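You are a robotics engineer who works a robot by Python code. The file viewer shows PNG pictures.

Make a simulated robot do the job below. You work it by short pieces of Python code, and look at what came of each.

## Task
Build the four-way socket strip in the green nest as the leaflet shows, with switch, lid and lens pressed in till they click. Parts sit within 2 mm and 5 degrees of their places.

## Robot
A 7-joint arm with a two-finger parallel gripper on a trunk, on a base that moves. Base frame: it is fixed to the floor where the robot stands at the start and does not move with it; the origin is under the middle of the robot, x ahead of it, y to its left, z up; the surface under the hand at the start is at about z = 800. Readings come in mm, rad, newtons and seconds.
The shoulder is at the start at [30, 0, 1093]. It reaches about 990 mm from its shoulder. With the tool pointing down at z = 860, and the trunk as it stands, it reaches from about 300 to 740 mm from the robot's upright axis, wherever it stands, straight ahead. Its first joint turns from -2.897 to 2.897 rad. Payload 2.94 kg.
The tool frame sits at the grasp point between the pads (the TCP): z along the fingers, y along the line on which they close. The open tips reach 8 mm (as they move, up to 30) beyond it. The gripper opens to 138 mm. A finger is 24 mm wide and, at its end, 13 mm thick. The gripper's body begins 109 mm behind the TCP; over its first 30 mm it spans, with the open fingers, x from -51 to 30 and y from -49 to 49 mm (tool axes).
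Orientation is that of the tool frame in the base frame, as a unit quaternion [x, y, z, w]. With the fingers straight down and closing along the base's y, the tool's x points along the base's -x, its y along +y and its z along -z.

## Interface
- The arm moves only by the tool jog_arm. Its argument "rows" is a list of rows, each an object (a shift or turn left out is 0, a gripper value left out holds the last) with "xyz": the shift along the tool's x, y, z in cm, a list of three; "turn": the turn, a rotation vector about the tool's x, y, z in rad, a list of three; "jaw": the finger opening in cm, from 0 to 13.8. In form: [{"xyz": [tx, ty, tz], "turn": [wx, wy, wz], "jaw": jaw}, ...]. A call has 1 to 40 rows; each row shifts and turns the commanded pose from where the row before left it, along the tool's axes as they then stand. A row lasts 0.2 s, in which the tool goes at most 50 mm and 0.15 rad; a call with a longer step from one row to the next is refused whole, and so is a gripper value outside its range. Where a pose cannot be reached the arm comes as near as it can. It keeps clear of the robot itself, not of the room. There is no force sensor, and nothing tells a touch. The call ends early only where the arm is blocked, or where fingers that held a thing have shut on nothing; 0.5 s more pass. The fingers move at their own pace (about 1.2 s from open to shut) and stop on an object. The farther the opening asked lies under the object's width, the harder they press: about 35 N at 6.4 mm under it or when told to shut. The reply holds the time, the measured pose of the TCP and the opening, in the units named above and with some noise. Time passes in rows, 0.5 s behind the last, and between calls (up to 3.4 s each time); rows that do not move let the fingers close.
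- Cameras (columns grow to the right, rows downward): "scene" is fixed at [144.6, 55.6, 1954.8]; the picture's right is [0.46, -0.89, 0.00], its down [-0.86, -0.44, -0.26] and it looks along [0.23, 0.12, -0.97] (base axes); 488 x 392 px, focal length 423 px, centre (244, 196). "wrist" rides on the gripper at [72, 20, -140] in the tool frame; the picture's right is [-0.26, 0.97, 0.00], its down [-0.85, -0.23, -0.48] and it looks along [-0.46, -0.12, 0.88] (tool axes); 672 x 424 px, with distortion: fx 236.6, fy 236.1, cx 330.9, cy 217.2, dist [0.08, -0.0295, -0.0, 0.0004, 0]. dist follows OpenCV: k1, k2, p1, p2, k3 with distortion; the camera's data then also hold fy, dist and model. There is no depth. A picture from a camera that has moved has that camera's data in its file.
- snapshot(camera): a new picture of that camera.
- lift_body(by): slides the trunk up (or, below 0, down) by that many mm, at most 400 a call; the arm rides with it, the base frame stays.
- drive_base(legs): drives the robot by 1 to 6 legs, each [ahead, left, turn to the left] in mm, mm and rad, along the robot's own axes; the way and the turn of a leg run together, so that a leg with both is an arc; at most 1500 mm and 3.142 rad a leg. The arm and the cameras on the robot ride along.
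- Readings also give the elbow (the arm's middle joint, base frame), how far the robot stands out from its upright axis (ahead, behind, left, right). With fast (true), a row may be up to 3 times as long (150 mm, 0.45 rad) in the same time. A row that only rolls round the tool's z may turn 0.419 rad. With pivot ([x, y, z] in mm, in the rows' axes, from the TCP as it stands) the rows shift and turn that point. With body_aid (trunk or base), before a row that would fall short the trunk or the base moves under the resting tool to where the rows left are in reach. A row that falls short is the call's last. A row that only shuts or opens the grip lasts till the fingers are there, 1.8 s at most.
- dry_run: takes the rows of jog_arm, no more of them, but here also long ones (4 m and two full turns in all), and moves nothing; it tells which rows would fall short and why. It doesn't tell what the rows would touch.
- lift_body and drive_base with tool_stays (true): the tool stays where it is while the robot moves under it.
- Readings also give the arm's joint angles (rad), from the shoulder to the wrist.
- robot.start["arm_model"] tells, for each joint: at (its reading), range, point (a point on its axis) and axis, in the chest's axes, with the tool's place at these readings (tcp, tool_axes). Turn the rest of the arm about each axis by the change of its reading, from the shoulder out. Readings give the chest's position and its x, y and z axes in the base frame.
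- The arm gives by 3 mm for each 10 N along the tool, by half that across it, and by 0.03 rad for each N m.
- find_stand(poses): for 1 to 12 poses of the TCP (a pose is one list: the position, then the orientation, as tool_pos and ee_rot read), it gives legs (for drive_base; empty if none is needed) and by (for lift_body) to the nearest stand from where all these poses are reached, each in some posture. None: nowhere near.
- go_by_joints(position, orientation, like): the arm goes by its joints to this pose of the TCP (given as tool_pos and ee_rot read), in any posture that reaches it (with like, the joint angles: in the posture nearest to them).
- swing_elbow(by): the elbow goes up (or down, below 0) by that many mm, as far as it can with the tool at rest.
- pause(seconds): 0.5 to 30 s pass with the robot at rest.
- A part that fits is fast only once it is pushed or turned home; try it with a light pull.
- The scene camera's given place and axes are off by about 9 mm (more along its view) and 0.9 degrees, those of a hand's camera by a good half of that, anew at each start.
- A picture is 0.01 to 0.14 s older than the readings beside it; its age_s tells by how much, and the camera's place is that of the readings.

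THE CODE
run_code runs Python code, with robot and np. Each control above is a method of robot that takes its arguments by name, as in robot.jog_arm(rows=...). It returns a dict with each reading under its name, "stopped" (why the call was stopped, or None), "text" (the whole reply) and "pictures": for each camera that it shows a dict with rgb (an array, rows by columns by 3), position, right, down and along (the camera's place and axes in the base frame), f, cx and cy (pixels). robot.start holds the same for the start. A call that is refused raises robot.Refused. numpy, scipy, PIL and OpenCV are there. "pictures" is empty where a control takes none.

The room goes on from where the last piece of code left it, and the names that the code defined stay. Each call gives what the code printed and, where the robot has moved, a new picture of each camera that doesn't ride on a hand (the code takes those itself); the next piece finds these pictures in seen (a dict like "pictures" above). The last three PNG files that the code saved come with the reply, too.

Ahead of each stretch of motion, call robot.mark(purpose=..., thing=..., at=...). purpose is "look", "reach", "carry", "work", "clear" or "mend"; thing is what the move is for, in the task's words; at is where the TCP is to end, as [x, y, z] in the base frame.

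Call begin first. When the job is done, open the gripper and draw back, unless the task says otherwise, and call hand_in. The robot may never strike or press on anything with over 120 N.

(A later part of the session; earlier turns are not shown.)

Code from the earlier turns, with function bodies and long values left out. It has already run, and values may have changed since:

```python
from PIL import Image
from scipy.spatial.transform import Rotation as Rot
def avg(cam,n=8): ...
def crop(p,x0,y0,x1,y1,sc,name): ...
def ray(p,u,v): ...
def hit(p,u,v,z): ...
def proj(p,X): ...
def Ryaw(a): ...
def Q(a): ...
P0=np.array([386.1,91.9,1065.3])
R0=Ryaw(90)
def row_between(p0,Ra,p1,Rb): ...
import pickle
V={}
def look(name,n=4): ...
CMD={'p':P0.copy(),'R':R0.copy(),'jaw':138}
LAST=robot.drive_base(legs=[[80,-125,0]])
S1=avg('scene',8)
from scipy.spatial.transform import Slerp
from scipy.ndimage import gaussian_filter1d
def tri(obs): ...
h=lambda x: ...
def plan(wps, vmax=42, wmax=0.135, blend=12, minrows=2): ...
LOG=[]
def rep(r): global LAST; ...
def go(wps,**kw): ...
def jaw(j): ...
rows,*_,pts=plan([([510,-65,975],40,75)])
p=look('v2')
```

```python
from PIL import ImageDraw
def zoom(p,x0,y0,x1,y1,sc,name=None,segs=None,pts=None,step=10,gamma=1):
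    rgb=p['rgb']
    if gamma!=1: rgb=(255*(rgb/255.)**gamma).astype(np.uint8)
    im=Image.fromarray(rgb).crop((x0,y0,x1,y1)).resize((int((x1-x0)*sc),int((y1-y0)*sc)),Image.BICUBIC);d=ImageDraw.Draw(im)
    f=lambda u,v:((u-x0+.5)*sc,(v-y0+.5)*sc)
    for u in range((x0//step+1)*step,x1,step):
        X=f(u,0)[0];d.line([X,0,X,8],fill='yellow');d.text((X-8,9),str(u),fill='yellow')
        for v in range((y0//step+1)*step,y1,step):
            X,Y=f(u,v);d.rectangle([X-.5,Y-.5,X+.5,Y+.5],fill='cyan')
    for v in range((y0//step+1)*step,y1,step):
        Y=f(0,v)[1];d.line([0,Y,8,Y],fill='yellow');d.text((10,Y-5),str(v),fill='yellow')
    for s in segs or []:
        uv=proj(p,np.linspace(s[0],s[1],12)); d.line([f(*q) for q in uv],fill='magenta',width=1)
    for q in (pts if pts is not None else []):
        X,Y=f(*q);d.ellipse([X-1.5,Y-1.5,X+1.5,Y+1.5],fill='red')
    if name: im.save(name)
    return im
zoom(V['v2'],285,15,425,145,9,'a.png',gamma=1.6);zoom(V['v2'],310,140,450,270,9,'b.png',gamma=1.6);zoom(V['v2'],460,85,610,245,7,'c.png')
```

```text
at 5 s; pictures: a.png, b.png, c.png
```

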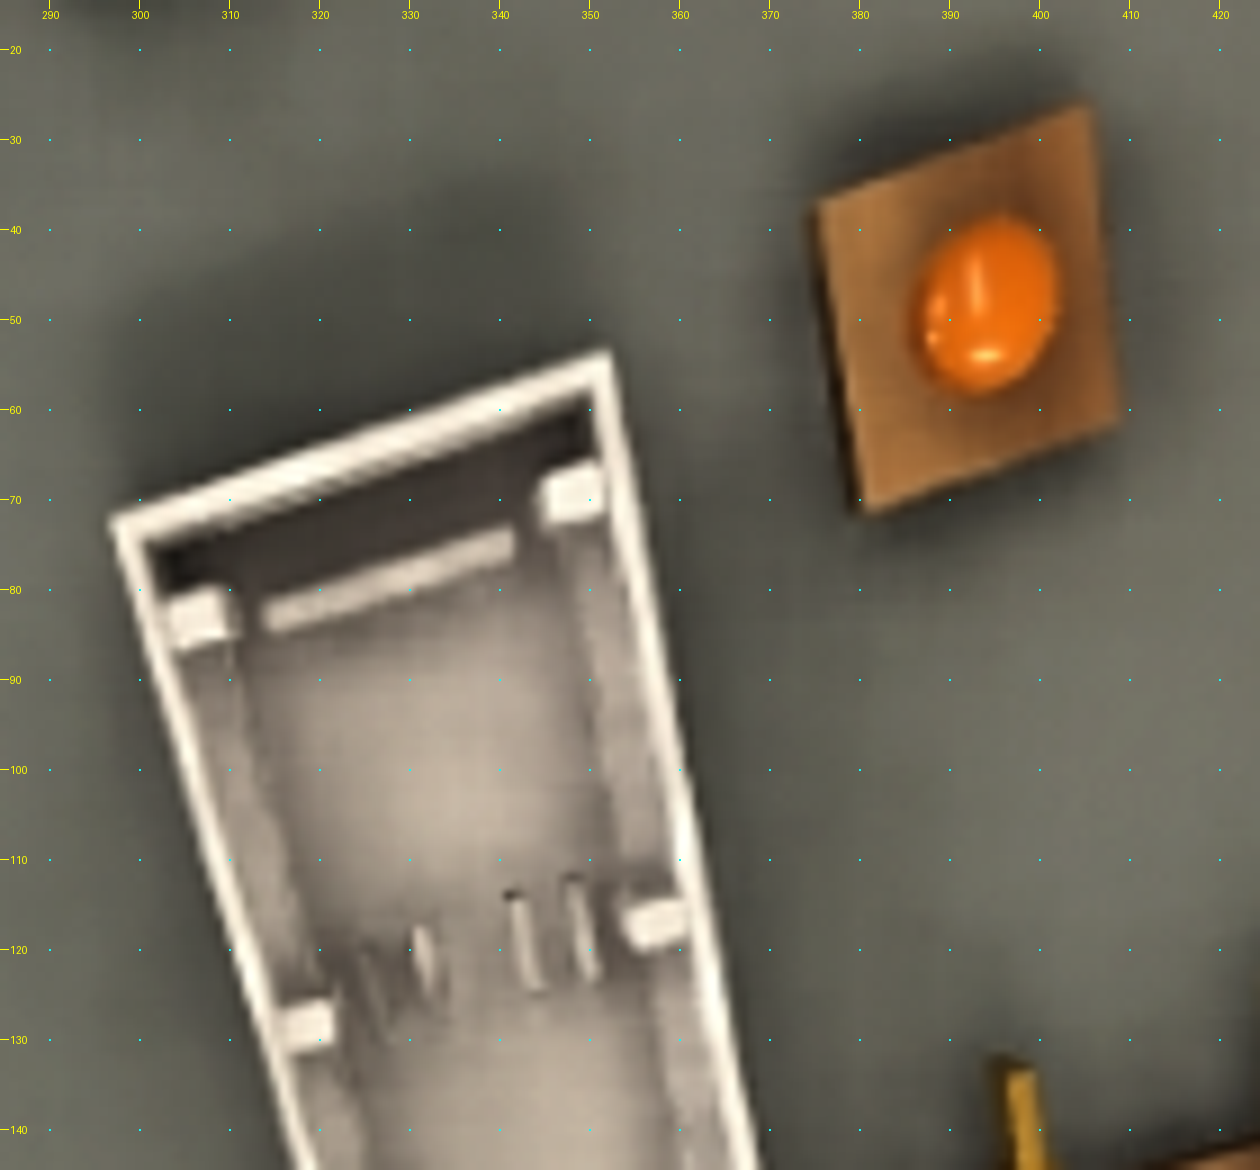

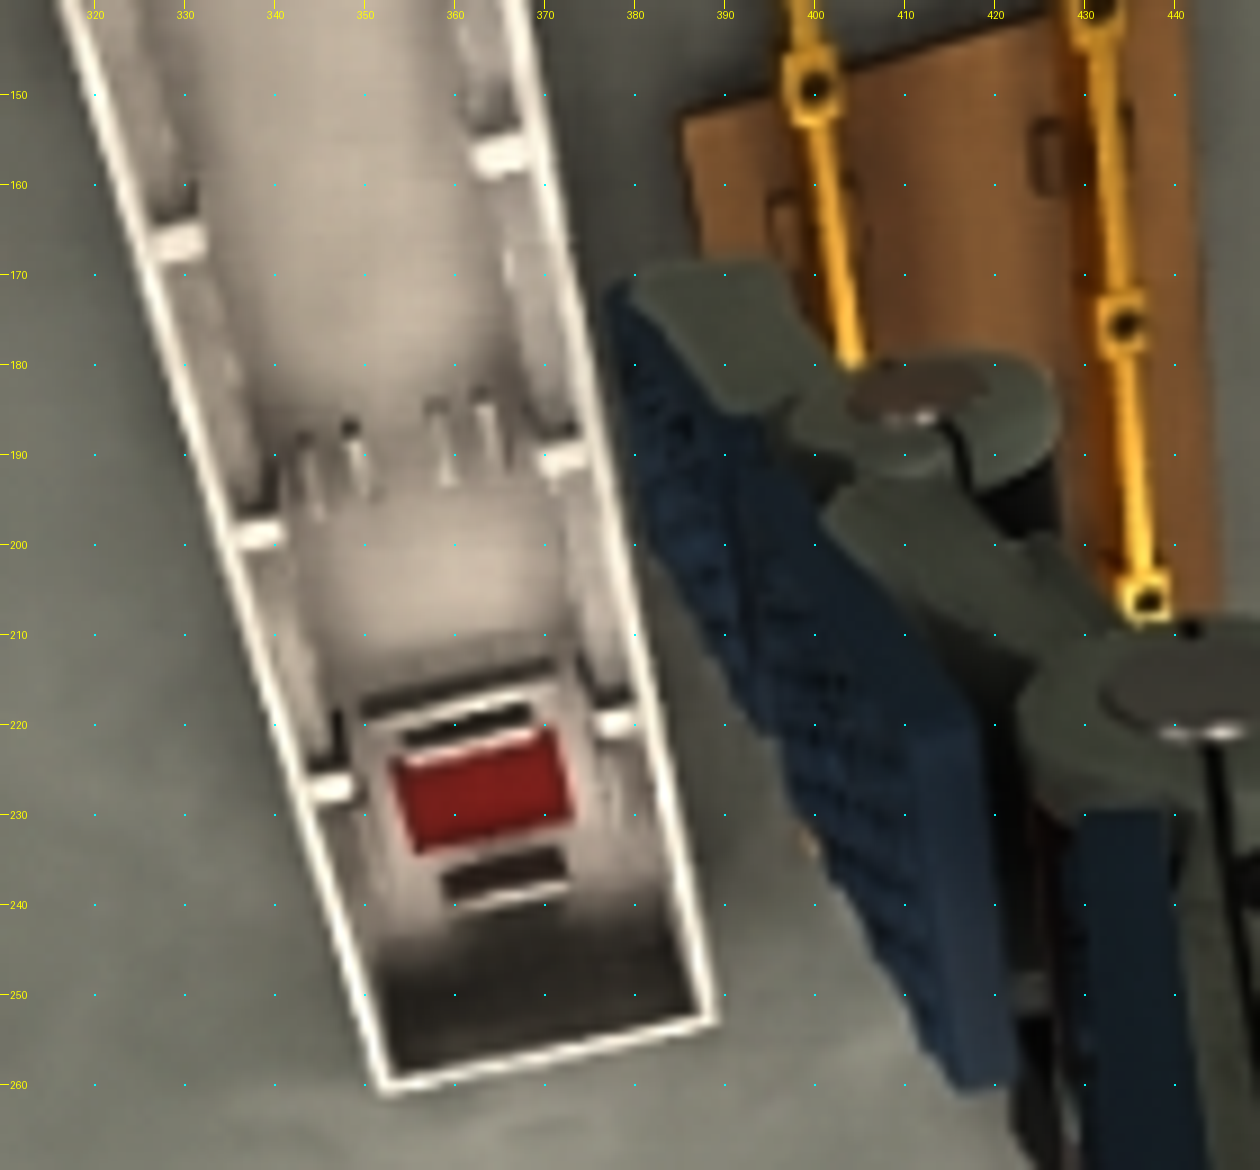

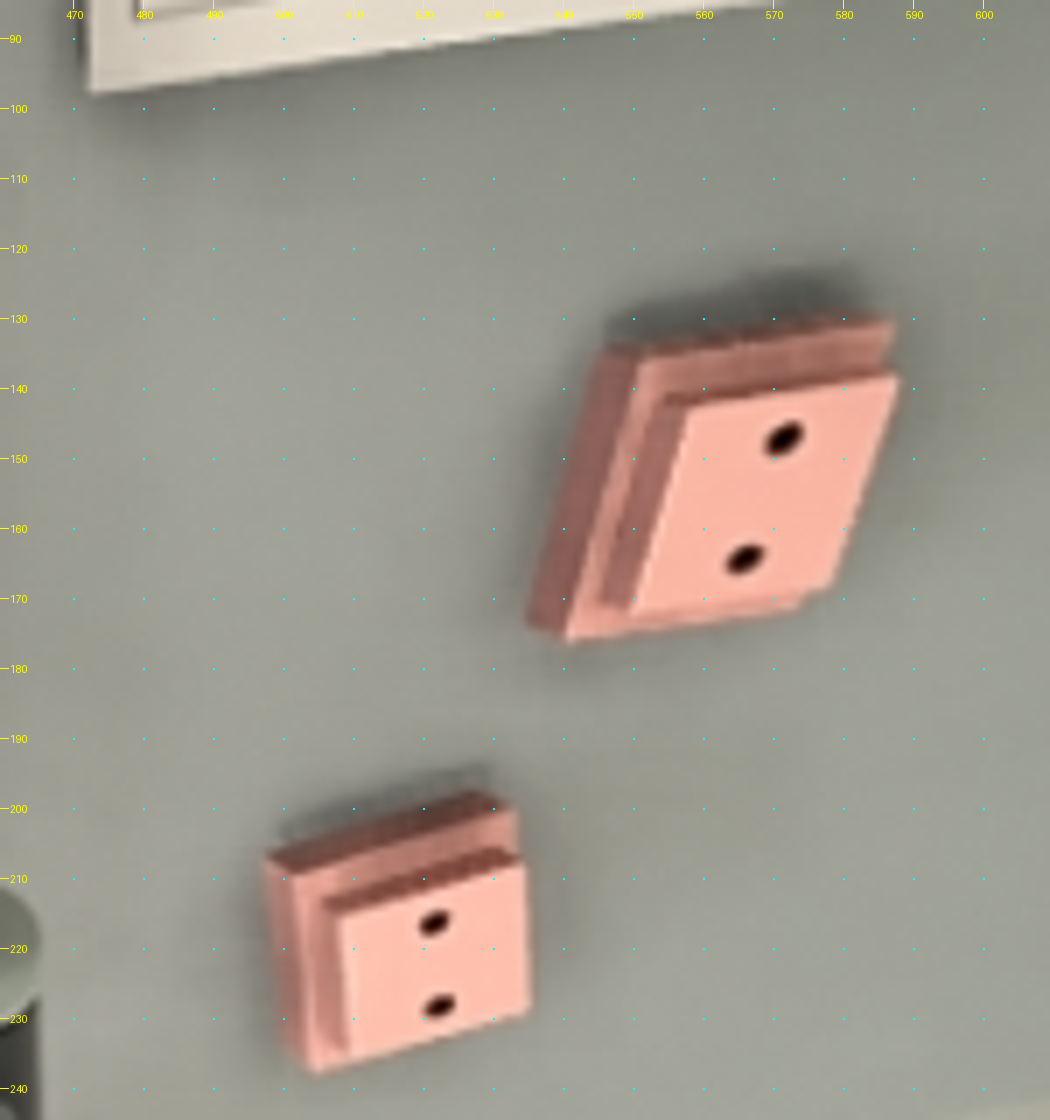

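```python
zoom(V['v1'],235,140,400,305,8,'a.png');zoom(V['v0'],180,195,345,340,8,'b.png');zoom(V['v2'],170,135,300,320,7,'c.png')
```

```text
at 5 s; pictures: a.png, b.png, c.png
```

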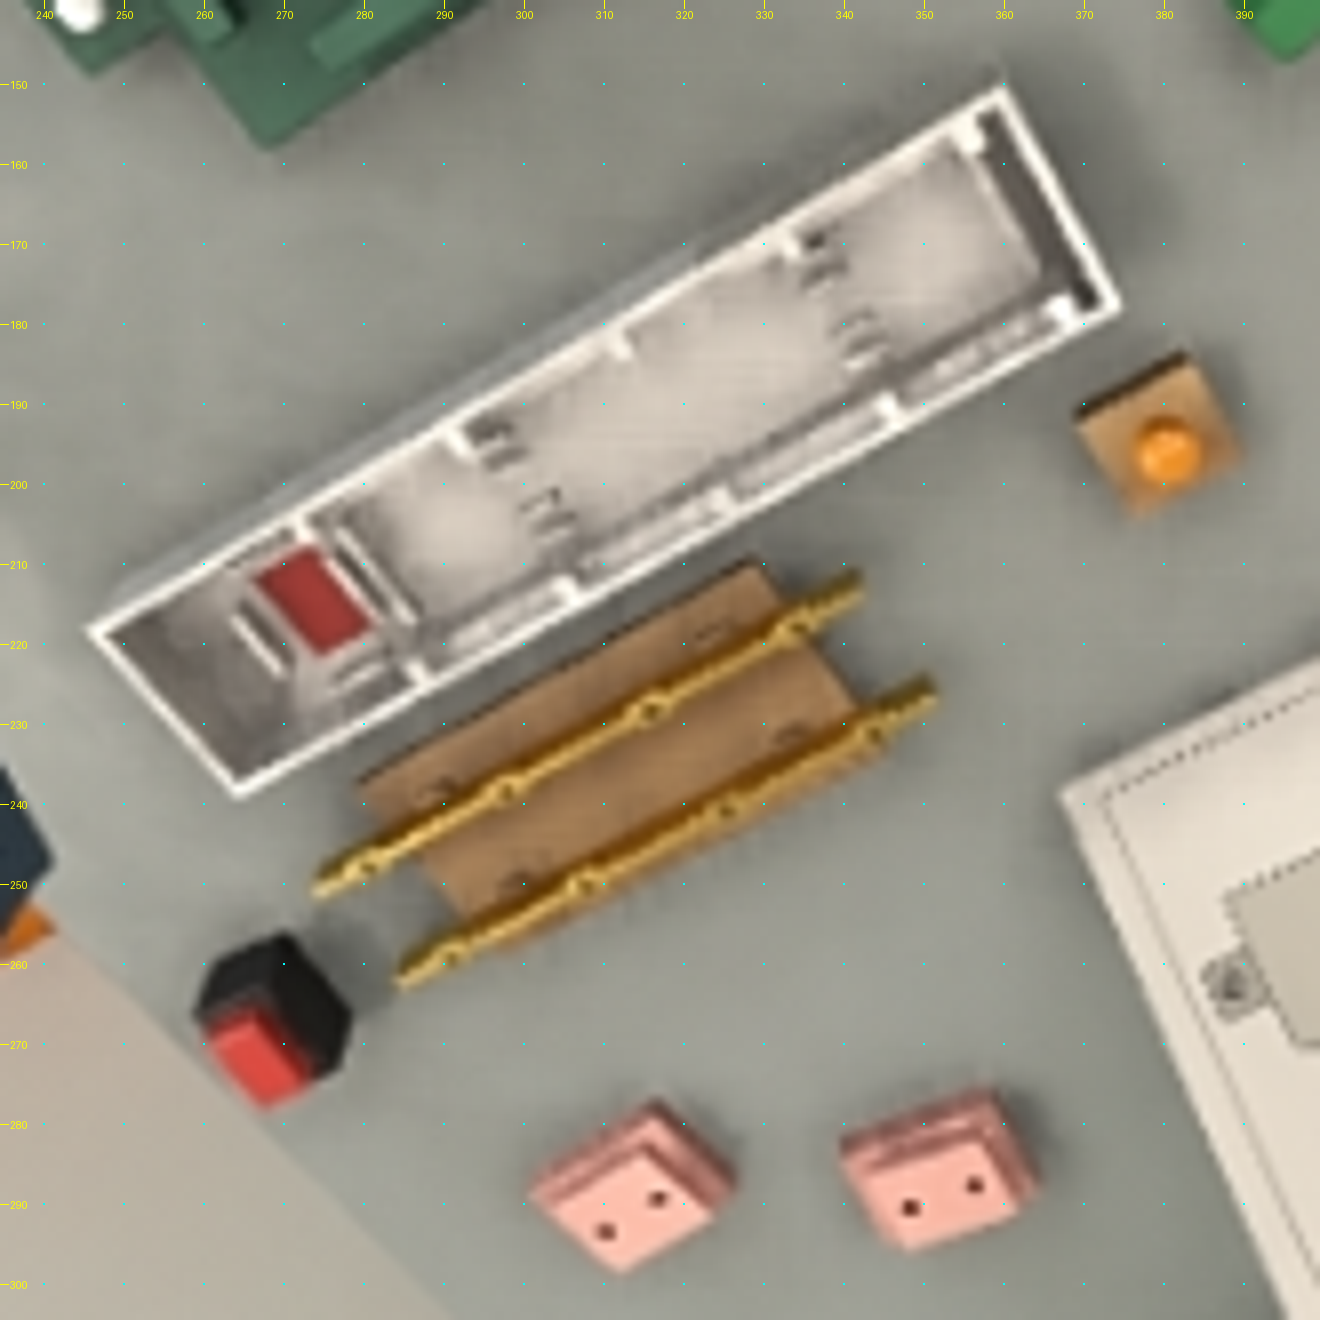

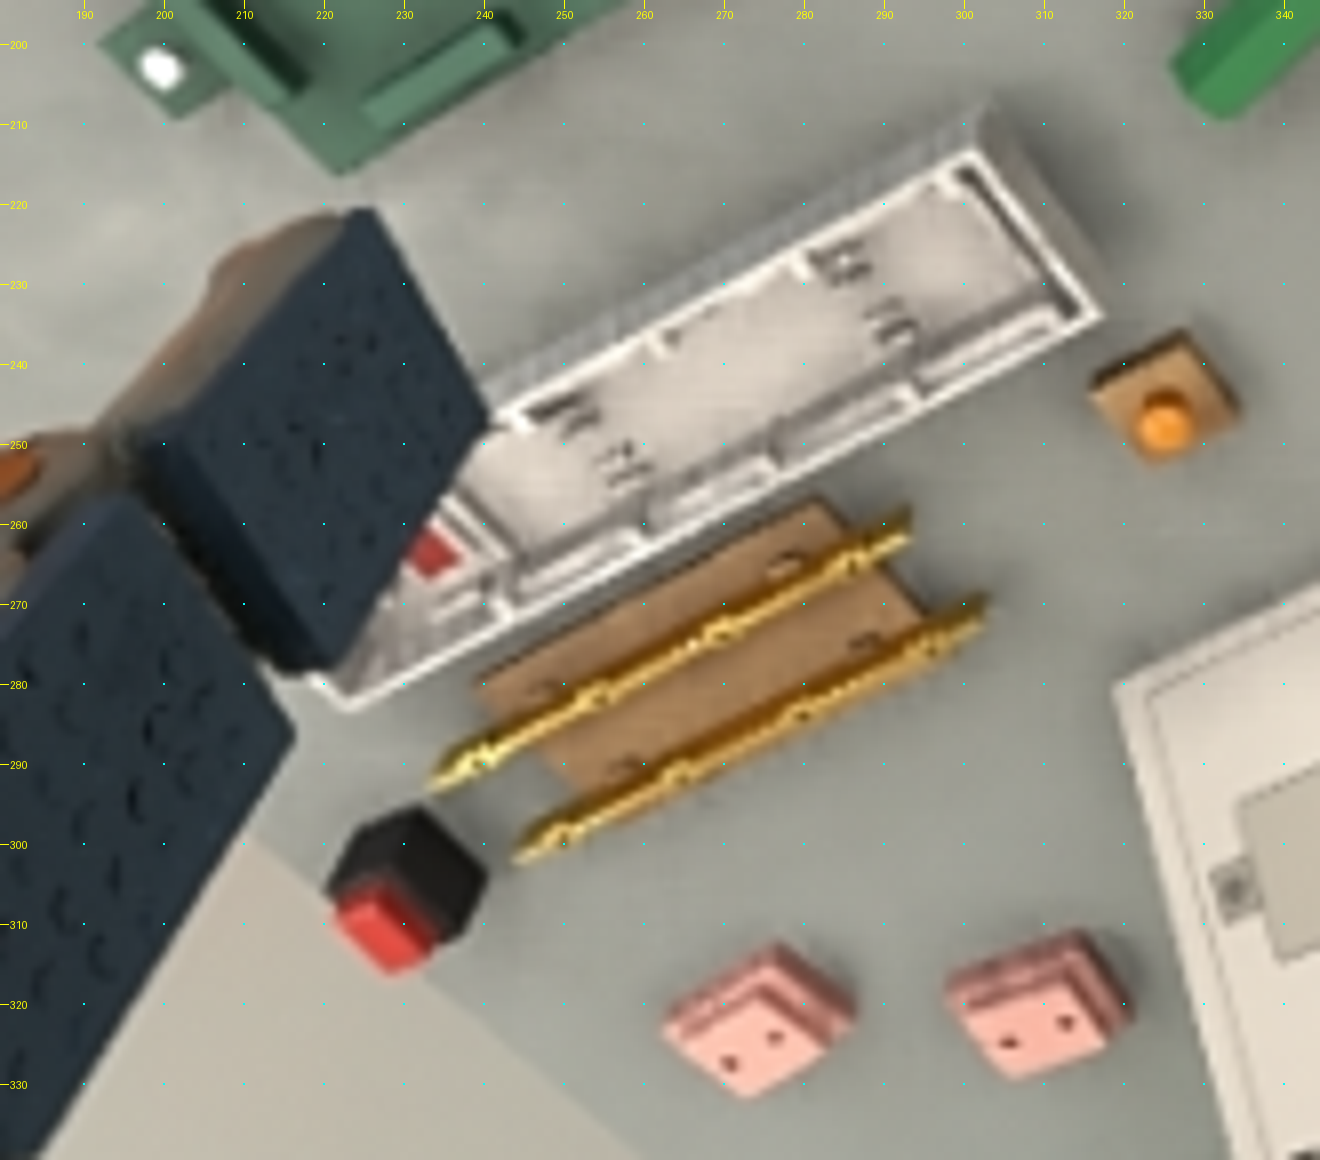

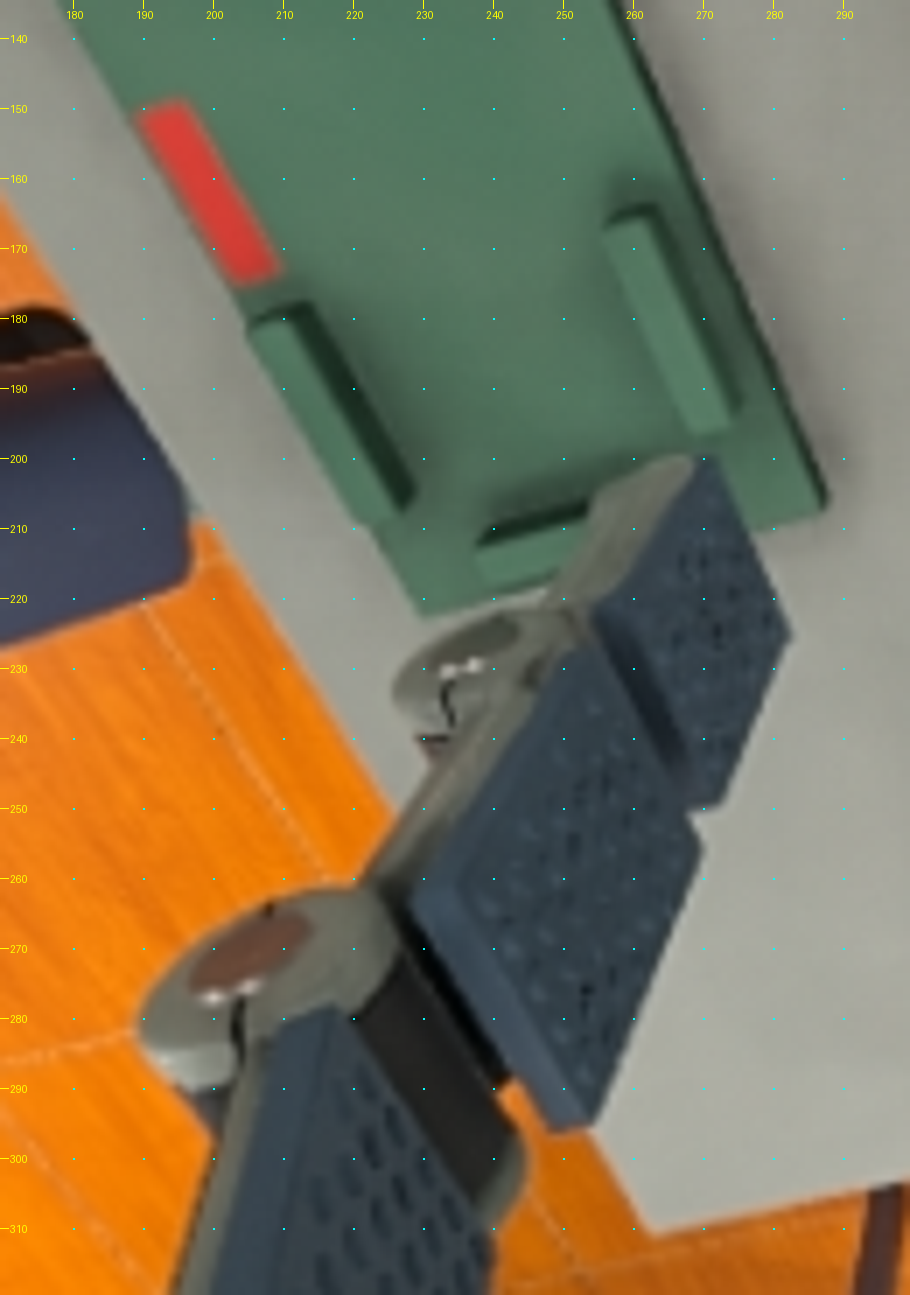

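```python
zoom(V['v1'],225,0,435,165,7,'a.png',gamma=.8);zoom(V['v0'],180,80,355,225,8,'b.png',gamma=.8);zoom(V['v2'],85,0,225,60,8,'c.png',gamma=.8)
```

```text
at 5 s; pictures: a.png, b.png, c.png
```

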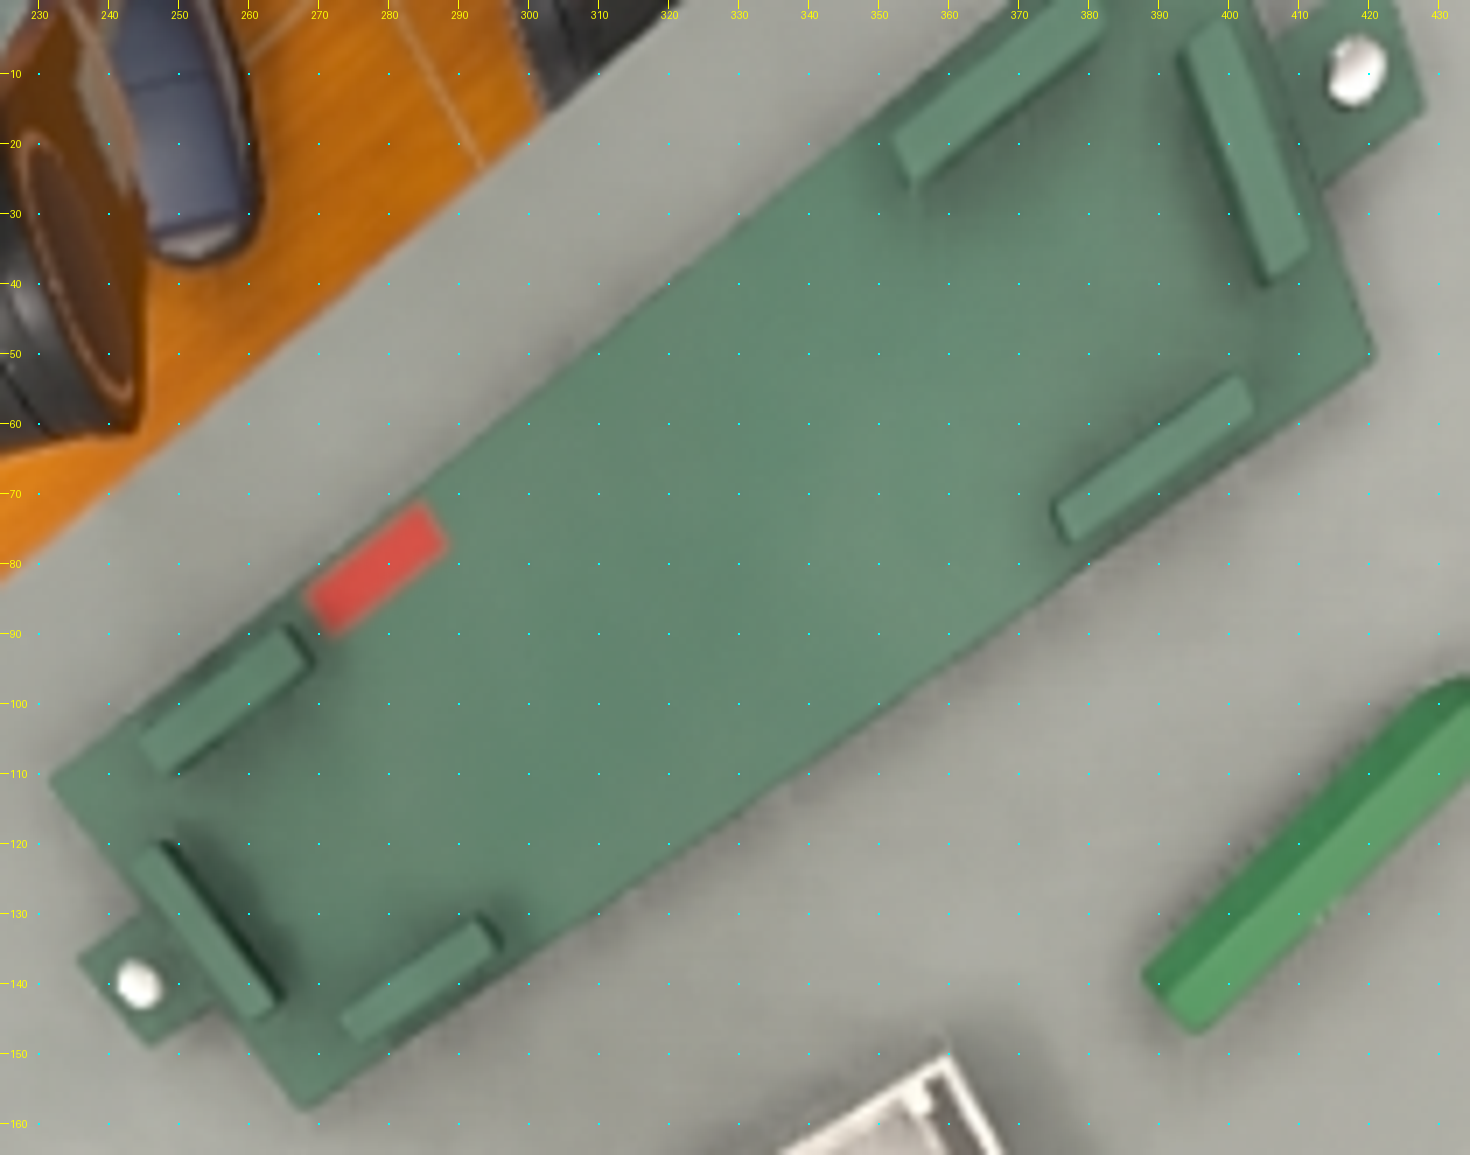

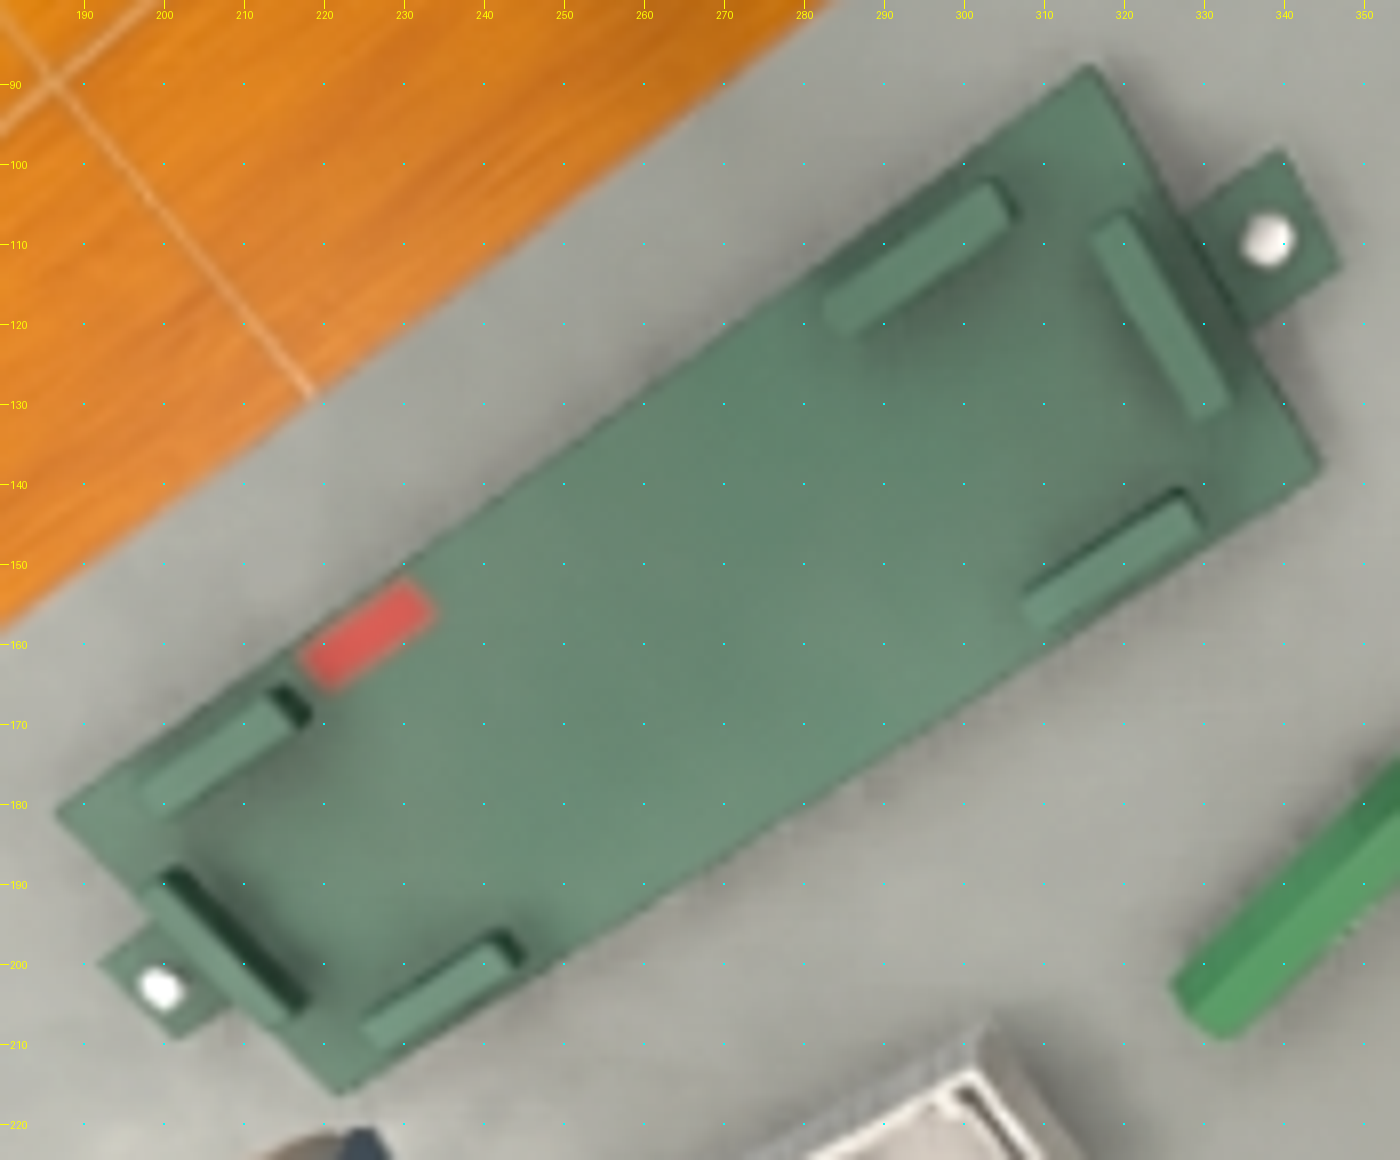

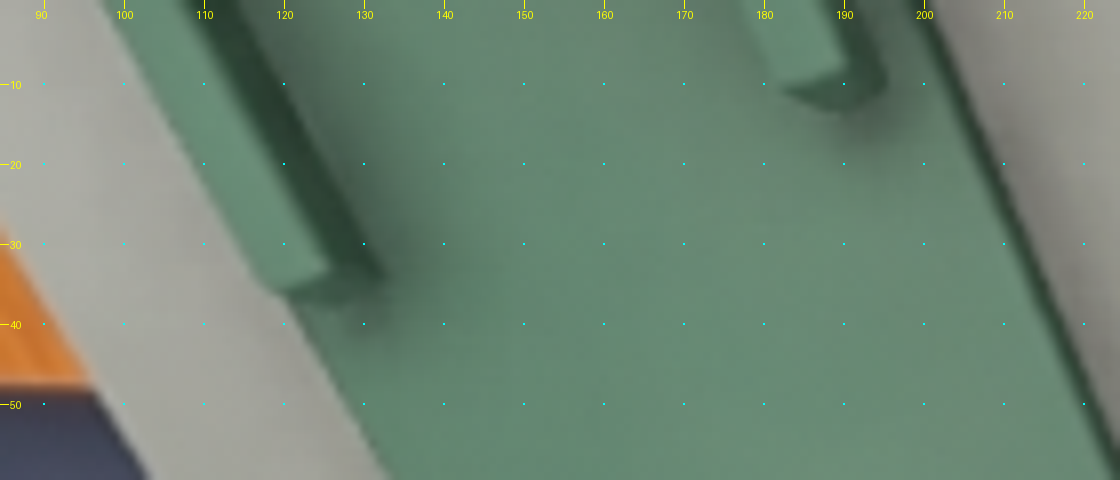

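```python
from scipy.optimize import least_squares
OBS={}
def add(v,z,**pts):
    x0,y0,sc=z
    for n,(X,Y) in pts.items(): OBS[(v,n)]=np.array([x0+X/sc-.5,y0+Y/sc-.5])
add('v2',(285,15,9),hNL=(107,517),hFL=(611,348),lbNL=(818,205),lbFL=(1092,100),lbNR=(865,515),lbFR=(1122,425))
add('v2',(310,140,9),hNR=(379,1095),hFR=(719,1024),rpNL=(390,760),rpFL=(554,728),rpFR=(575,820),rpNR=(414,855),s1h1=(815,88),s2h2=(1126,324),s2h3=(1148,601))
add('v2',(460,85,7),p1L=(784,438),p1R=(744,559),p2L=(434,922),p2R=(439,1006),leaf=(90,94))
add('v2',(170,135,7),tab=(654,1237),rmNL=(135,110),rmFL=(182,96),rmFR=(284,273),rmNR=(237,288),nNR=(423,618),nFR=(824,512),wNRil=(283,318),wNRir=(403,513),wFRil=(604,229),wFRol=(645,216),eRn=(476,548))
add('v2',(85,0,8),wNLir=(329,268),wFLir=(781,91),wFLor=(848,65))
add('v1',(235,140,8),hNL=(1003,84),hFL=(1124,305),hFR=(237,801),hNR=(84,630),lbNL=(1191,363),lbNR=(1078,423),lbFL=(1247,461),lbFR=(1136,519),rpNL=(309,545),rpFL=(374,624),rpFR=(321,656),rpNR=(254,577),s1h1=(797,626),s2h2=(726,811),s2h3=(586,884),p1L=(975,1185),p1R=(911,1208),p2L=(657,1198),p2R=(606,1231),leaf=(1058,795))
add('v1',(225,0,7),rmNL=(423,499),rmFL=(450,545),rmFR=(331,638),rmNR=(303,595),nNR=(48,781),nFR=(303,1113),nFL=(1377,357),bR=(139,984),bL=(1357,70),wNRil=(308,664),wNRir=(168,775),wFRil=(472,918),wFRol=(497,952),eRn=(161,844),eRf=(277,1004),wNLir=(914,184),wFLir=(1055,507),wFLor=(1075,543),wFLil=(1237,374),eLn=(1185,55),eLf=(1273,283))
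add('v0',(180,195,8),hNL=(973,146),hFL=(1105,315),hFR=(347,714),lbNL=(1183,345),lbNR=(1091,394),p1L=(1066,1022),p1R=(1009,1042),p2L=(775,1037),p2R=(729,1063),leaf=(1112,686))
add('v0',(180,80,8),rmNL=(408,576),rmFL=(439,615),rmFR=(330,694),rmNR=(297,656),nNR=(53,813),nFR=(340,1098),nFL=(1324,468),bR=(161,988),bL=(1268,239),wNRil=(299,729),wFRil=(488,938),wFRol=(515,968),eRn=(161,880),eRf=(295,1018),wNLir=(848,340),wFLir=(1022,600),wFLil=(1181,495),eLn=(1089,236),eLf=(1198,423))
add('v0',(0,0,2),tab=(211,431));add('v1',(0,0,2),tab=(275,310))
def Rc(p):
    M=np.stack([p['right'],p['down'],p['along']],1);U,_,Vt=np.linalg.svd(M);return U@Vt
# nominal camera in tool
al=np.array([-72,-20,138.]);
for k in V:
    Rt=Rot.from_quat(V[k]['last']['ee_rot']).as_matrix();print(k,np.round((Rt.T@Rc(V[k])).T.ravel(),4).tolist(),Rt.T@(V[k]['position']-V[k]['last']['tool_pos']))
RCT=Ryaw(90).T@Rc(V['v0']);PCT=np.array([72.4,20.,-140.])
CAL=np.zeros(6);DV={}
def toolpose(k,dv=None):
    p=V[k];Rt=Rc(p)@RCT.T;pt=p['position']-Rt@PCT
    dv=DV.get(k,np.zeros(6)) if dv is None else dv
    return pt+dv[:3],Rot.from_rotvec(dv[3:]*1e-3).as_matrix()@Rt
def cam(k,cal=None,dv=None):
    cal=CAL if cal is None else cal
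    pt,Rt=toolpose(k,dv);R=Rt@Rot.from_rotvec(cal[3:]*1e-3).as_matrix()@RCT
    q=dict(V[k]);q.update(position=pt+Rt@(PCT+cal[:3]),right=R[:,0],down=R[:,1],along=R[:,2]);return q
def camT(k,cal=None):
    cal=CAL if cal is None else cal
    R=Rot.from_rotvec(cal[3:]*1e-3).as_matrix()@RCT
    q=dict(V[k]);q.update(position=PCT+cal[:3],right=R[:,0],down=R[:,1],along=R[:,2]);return q
LEVEL=[['hNL','hFL','hFR','hNR'],['p1L','p1R','p2L','p2R'],['bR','bL'],['nNR','nFR','nFL','rmNL','rmFL','rmFR','rmNR'],['wNRil','wNRir','wFRil','wFRol','eRn','eRf','wNLir','wFLir','wFLor','wFLil','eLn','eLf'],['lbNL','lbFL','lbNR','lbFR']]
PT={};CALP=(np.zeros(6),np.array([3,3,3,6,6,6.]))
def BA(verbose=True):
    global CAL
    vs=sorted({v for v,n in OBS});ns=[n for n in sorted({n for v,n in OBS}) if sum((v,n) in OBS for v in vs)>1];ix={n:i for i,n in enumerate(ns)}
    X0=np.array([tri([(cam(v),*OBS[v,n]) for v in vs if (v,n) in OBS])[0] for n in ns])
    per={v:([ix[n] for n in ns if (v,n) in OBS],np.array([OBS[v,n] for n in ns if (v,n) in OBS])) for v in vs}
    def f(x):
        cal=x[:6];dv=x[6:6+6*len(vs)].reshape(-1,6);X=x[6+6*len(vs):].reshape(-1,3);r=[]
        for i,v in enumerate(vs):
            if len(per[v][0]): r.append(((proj(cam(v,cal,dv[i]),X[per[v][0]])-per[v][1])/0.3).ravel())
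        r.append((cal-CALP[0])/CALP[1]);r.append((dv/np.array([.5,.5,.5,1.2,1.2,1.2])).ravel())
        for g in LEVEL:
            z=X[[ix[n] for n in g if n in ix],2]
            if len(z): r.append((z-z.mean())/0.15)
        return np.concatenate(r)
    s=least_squares(f,np.r_[CAL,np.concatenate([DV.get(v,np.zeros(6)) for v in vs]),X0.ravel()],loss='soft_l1',f_scale=2)
    CAL=s.x[:6];sd=np.sqrt(np.diag(np.linalg.inv(s.jac.T@s.jac)))
    for i,v in enumerate(vs):DV[v]=s.x[6+6*i:12+6*i]
    for n,X in zip(ns,s.x[6+6*len(vs):].reshape(-1,3)):PT[n]=X
    print('CAL',CAL,'sd',sd[:6],'rms',np.sqrt(np.mean(s.fun**2)))
    if verbose:
        for v in vs:print(v,DV[v])
        for n in ns:print(n,PT[n],np.array([np.linalg.norm(proj(cam(v),PT[n])[0]-OBS[v,n]) for v in vs if (v,n) in OBS]))
BA()
def hitT(k,u,v,ax,val):
    p=camT(k);d=ray(p,u,v);return p['position']+d*(val-p['position'][ax])/d[ax]
Z=lambda z,X,Y:(z[0]+X/z[2]-.5,z[1]+Y/z[2]-.5)
for k,z,XY,y,x in [('v2',(170,135,7),(710,456),-40,12),('v2',(170,135,7),(792,635),-40,-12),('v2',(310,140,9),(607,288),40,12),('v0',(180,195,8),(373,208),-69,12),('v0',(180,195,8),(492,420),-69,-12),('v0',(0,0,2),(858,338),69,12),('v0',(0,0,2),(863,410),69,-12)]:
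    print(k,hitT(k,*Z(z,*XY),1,y),hitT(k,*Z(z,*XY),0,x))
```

```text
v0 [-0.2633, 0.9647, -0.0002, -0.8485, -0.2317, -0.4758, -0.459, -0.1251, 0.8796] [  73.1   20.5 -139. ]
v1 [-0.2616, 0.9652, 0.0002, -0.8492, -0.23, -0.4753, -0.4587, -0.1245, 0.8798] [  73.54   20.75 -139.9 ]
v2 [-0.2637, 0.9646, -0.0, -0.8482, -0.2319, -0.4763, -0.4594, -0.1256, 0.8793] [  71.91   20.68 -140.75]
CAL [-2.02  0.94  0.01 -5.01 -0.81  3.14] sd [0.99 0.99 3.   1.79 1.89 4.12] rms 0.4806720044291094
v0 [-0.12 -0.16  0.08 -0.62  0.11 -0.14]
v1 [ 0.13  0.21  0.02  0.83 -0.38 -0.33]
v2 [-0.01 -0.05 -0.1   0.26  0.1   0.33]
bL [346.54 117.63 807.95] [0.07 0.05]
bR [ 430.9  -163.14  807.95] [0.02 0.02]
eLf [373.14  96.88 818.14] [0.23 0.2 ]
eLn [337.19  85.71 818.11] [0.5  0.29]
eRf [ 441.89 -131.82  818.14] [0.17 0.13]
eRn [ 405.09 -142.32  818.14] [0.25 0.18 0.03]
hFL [542.62  25.69 824.22] [0.22 0.33 0.21]
hFR [ 606.63 -201.09  824.25] [0.28 0.38 0.35]
hNL [490.92  10.95 824.25] [0.2  0.07 0.05]
hNR [ 554.74 -215.54  824.23] [0.16 0.14]
lbFL [591.22  47.   809.94] [0.27 0.09]
lbFR [599.1   20.28 809.93] [0.3  0.13]
lbNL [564.54  38.84 809.94] [0.1  0.2  0.12]
lbNR [572.47  12.38 809.93] [0.12 0.26 0.12]
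leaf [670.86 -11.38 806.51] [0.23 0.24 0.07]
nFL [389.51 117.87 808.71] [0.25 0.17]
nFR [ 467.14 -138.73  808.73] [0.27 0.22 0.18]
nNR [ 388.02 -162.73  808.71] [0.13 0.11 0.2 ]
p1L [783.7  -59.38 817.94] [0.16 0.16 0.1 ]
p1R [786.8  -78.39 817.94] [0.1  0.09 0.01]
p2L [ 764.66 -144.71  817.94] [0.18 0.17 0.13]
p2R [ 772.15 -162.2   817.94] [0.27 0.06 0.1 ]
rmFL [369.57 -64.5  808.75] [0.23 0.13 0.21]
rmFR [378.56 -93.96 808.75] [0.34 0.18 0.16]
rmNL [361.14 -66.99 808.71] [0.12 0.14 0.25]
rmNR [369.99 -96.67 808.74] [0.14 0.03 0.11]
rpFL [ 580.44 -160.13  803.8 ] [0.02 0.01]
rpFR [ 584.53 -174.99  806.23] [0.27 0.19]
rpNL [ 555.72 -166.08  804.48] [0.41 0.29]
rpNR [ 559.84 -181.44  806.89] [0.1  0.08]
s1h1 [602.1  -60.97 815.71] [0.03 0.02]
s2h2 [646.62 -91.09 817.36] [0.02 0.01]
s2h3 [ 658.27 -131.12  817.74] [0.17 0.1 ]
tab [ 409.39 -340.24  803.71] [0.39 0.28 0.3 ]
wFLil [384.96  89.43 818.12] [0.21 0.16]
wFLir [395.72  52.89 818.16] [0.22 0.28 0.29]
wFLor [403.09  55.21 818.11] [0.33 0.17]
wFRil [436.23 -82.79 818.08] [0.4  0.42 0.67]
wFRol [443.89 -80.19 818.13] [0.16 0.2  0.21]
wNLir [341.4   36.69 818.13] [0.09 0.13 0.04]
wNRil [381.81 -98.5  818.18] [0.51 0.1  0.5 ]
wNRir [ 393.44 -135.07  818.13] [0.21 0.17]
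v2 [ 12.64 -40.    20.61] [ 12.   -40.67  22.38]
v2 [-10.69 -40.    21.61] [-12.   -40.99  24.23]
v2 [10.04 40.   28.35] [12.   39.38 22.88]
v0 [ 12.01 -69.     4.12] [ 12.   -69.02   4.14]
v0 [-11.02 -69.     3.99] [-12.   -70.09   5.73]
v0 [10.51 69.    7.53] [12.   67.81  3.87]
v0 [-15.91  69.     8.26] [-12.    66.82   1.55]
at 5 s; pictures: none, as the robot has not moved
```

```python
def montage(ims,name,cols=2):
    w=max(i.width for i in ims);hh=max(i.height for i in ims);M=Image.new('RGB',(w*cols,hh*((len(ims)+cols-1)//cols)))
    for k,i in enumerate(ims):M.paste(i,((k%cols)*w,(k//cols)*hh))
    M.save(name)
montage([zoom(V['v1'],155,210,250,290,8,gamma=.6),zoom(V['v1'],420,155,515,235,8,gamma=.6),zoom(V['v2'],210,190,305,270,8,gamma=.6),zoom(V['v2'],360,155,455,235,8,gamma=.6)],'a.png')
print(hit(cam('v2'),385.3,152.5,807))
```

```text
[588.01 -66.58 807.  ]
at 5 s; pictures: a.png
```

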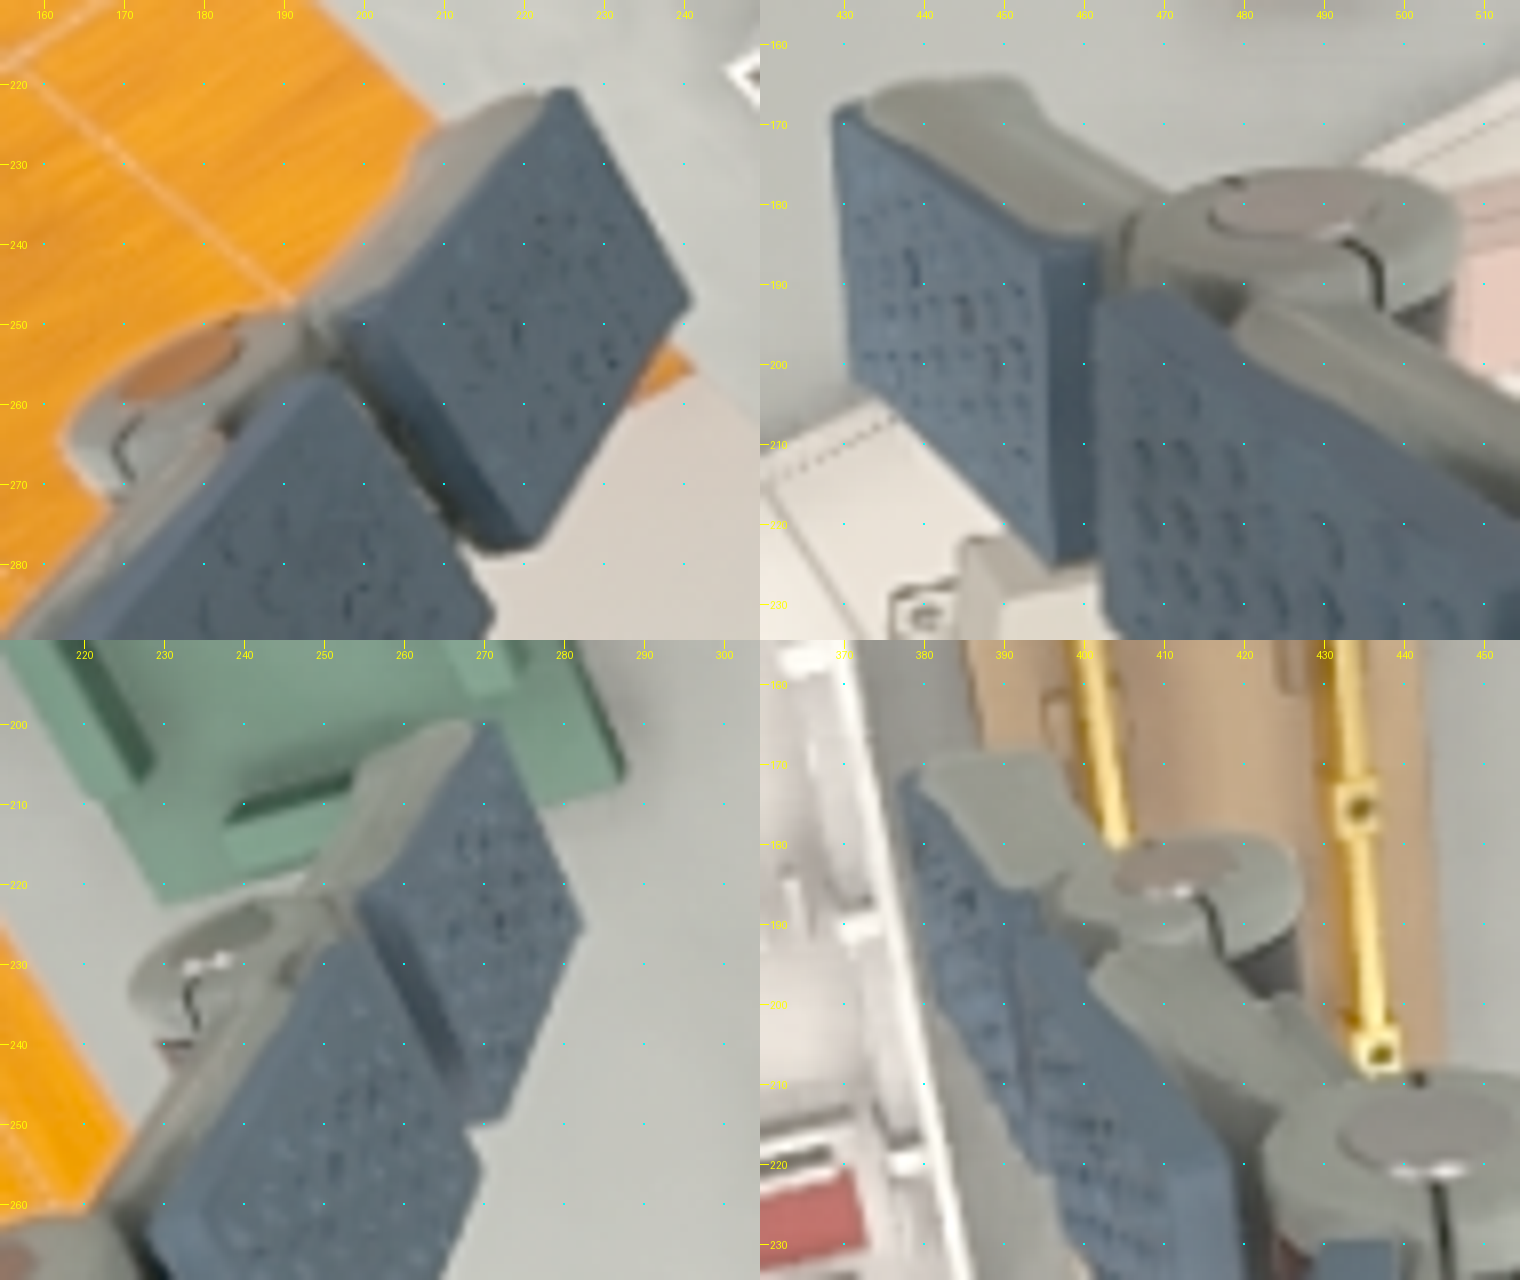

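```python
FO=[]
for k,w,z,sy,pts in [('v1',138,(155,210,8),-1,[(572,89),(696,302),(538,548),(381,322)]),('v1',138,(420,155,8),1,[(72,109),(90,381),(296,567),(281,260)]),('v2',80.2,(210,190,8),-1,[(497,81),(586,287),(502,480),(377,258)]),('v2',80.2,(360,155,8),1,[(139,134),(178,366),(277,532),(248,270)])]:
    for (sx,top),XY in zip([(1,0),(-1,0),(-1,1),(1,1)],pts): FO.append((k,w,sy,sx,top,np.array(Z(z,*XY))))
def ff(x):
    cal=x[:6];a,L,z1,z2,dw=x[6:];r=[]
    for k,w,sy,sx,top,uv in FO:
        r+=list((proj(camT(k,cal),[sx*a,sy*(w+dw)/2,(z1 if k=='v1' else z2)-top*L])[0]-uv)/0.4)
    return np.r_[r,(cal-CAL)/np.array([1,1,3,1.8,1.9,4.1]),(z1-8)/.5,dw/.5]
s=least_squares(ff,np.r_[CAL,11.5,25,8,25,0]);print(s.x,np.sqrt(np.diag(np.linalg.inv(s.jac.T@s.jac))));print(s.fun)
```

```text
[-2.16  1.37  1.44 -6.9   1.63  2.94 11.58 33.98  7.96 26.25  1.53] [0.31 0.31 0.71 1.53 1.71 1.34 0.08 0.27 0.49 0.57 0.37]
[-0.64 -0.84 -2.35 -1.77  0.07  2.41  0.32 -1.2   1.51 -1.05  2.27 -4.49
 -1.57  1.38 -0.14  0.75 -2.25 -0.21 -2.17 -0.83  1.6   2.13  5.72 -0.62
  2.02  0.22  3.08 -0.74 -0.85  2.16 -6.1   1.44 -0.14  0.43  0.48 -1.05
  1.28 -0.05 -0.08  3.05]
at 5 s; pictures: none, as the robot has not moved
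```

```python
CALP=(np.array([-2.1,1.2,2.3,0,0,3]),np.array([.5,.5,.3,6,6,2.]))
BA(False)
def yawof(R): return np.degrees(np.arctan2(R[1,1],R[0,1]))
OFF=np.zeros(3);OFFY=0
def sync(k):
    global OFF,OFFY
    pt,Rt=toolpose(k);OFF=pt-V[k]['cmd'][0];e=np.degrees(Rot.from_matrix(Rt@V[k]['cmd'][1].T).as_rotvec());OFFY=e[2];print(k,'tool',pt,'yaw %.2f'%yawof(Rt),'off',OFF,'rot off',e)
sync('v2')
HC=np.mean([PT[n] for n in ['hNL','hFL','hFR','hNR']],0);print(HC,PT['tab'])
def mv(wps,**kw): return go([(np.array(p,float)-OFF,a,j) for p,a,j in wps],**kw)
mv([([HC[0],HC[1],882],15.75,72)])
look('v3');sync('v3');crop(V['v3'],0,0,672,424,2.2,'w.png')
```

```text
CAL [-2.12  1.17  2.3  -4.72 -0.66  3.42] sd [0.44 0.45 0.3  1.47 1.53 1.83] rms 0.4774031212087162
v2 tool [521.81 -73.77 950.27] yaw 15.93 off [1.81 1.23 0.27] rot off [-0.13  0.24 -0.07]
[548.86 -95.04 821.74] [ 409.36 -340.42  801.26]
t 6.1 stopped None pos [547.3, -97.9, 881.3] err [ 0.25 -1.63 -0.43] roterr(deg) [-0.11  0.23  0.19] w 71.7 chest [80.9, -125.5, 1092.9] q [-0.01, 0.456, 0.063, 1.995, -0.044, 0.695, 1.393]
v3 tool [547.65 -98.18 882.19] yaw 15.97 off [ 0.6  -1.91  0.46] rot off [-0.07  0.1   0.22]
at 6 s; pictures: scene, w.png
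```

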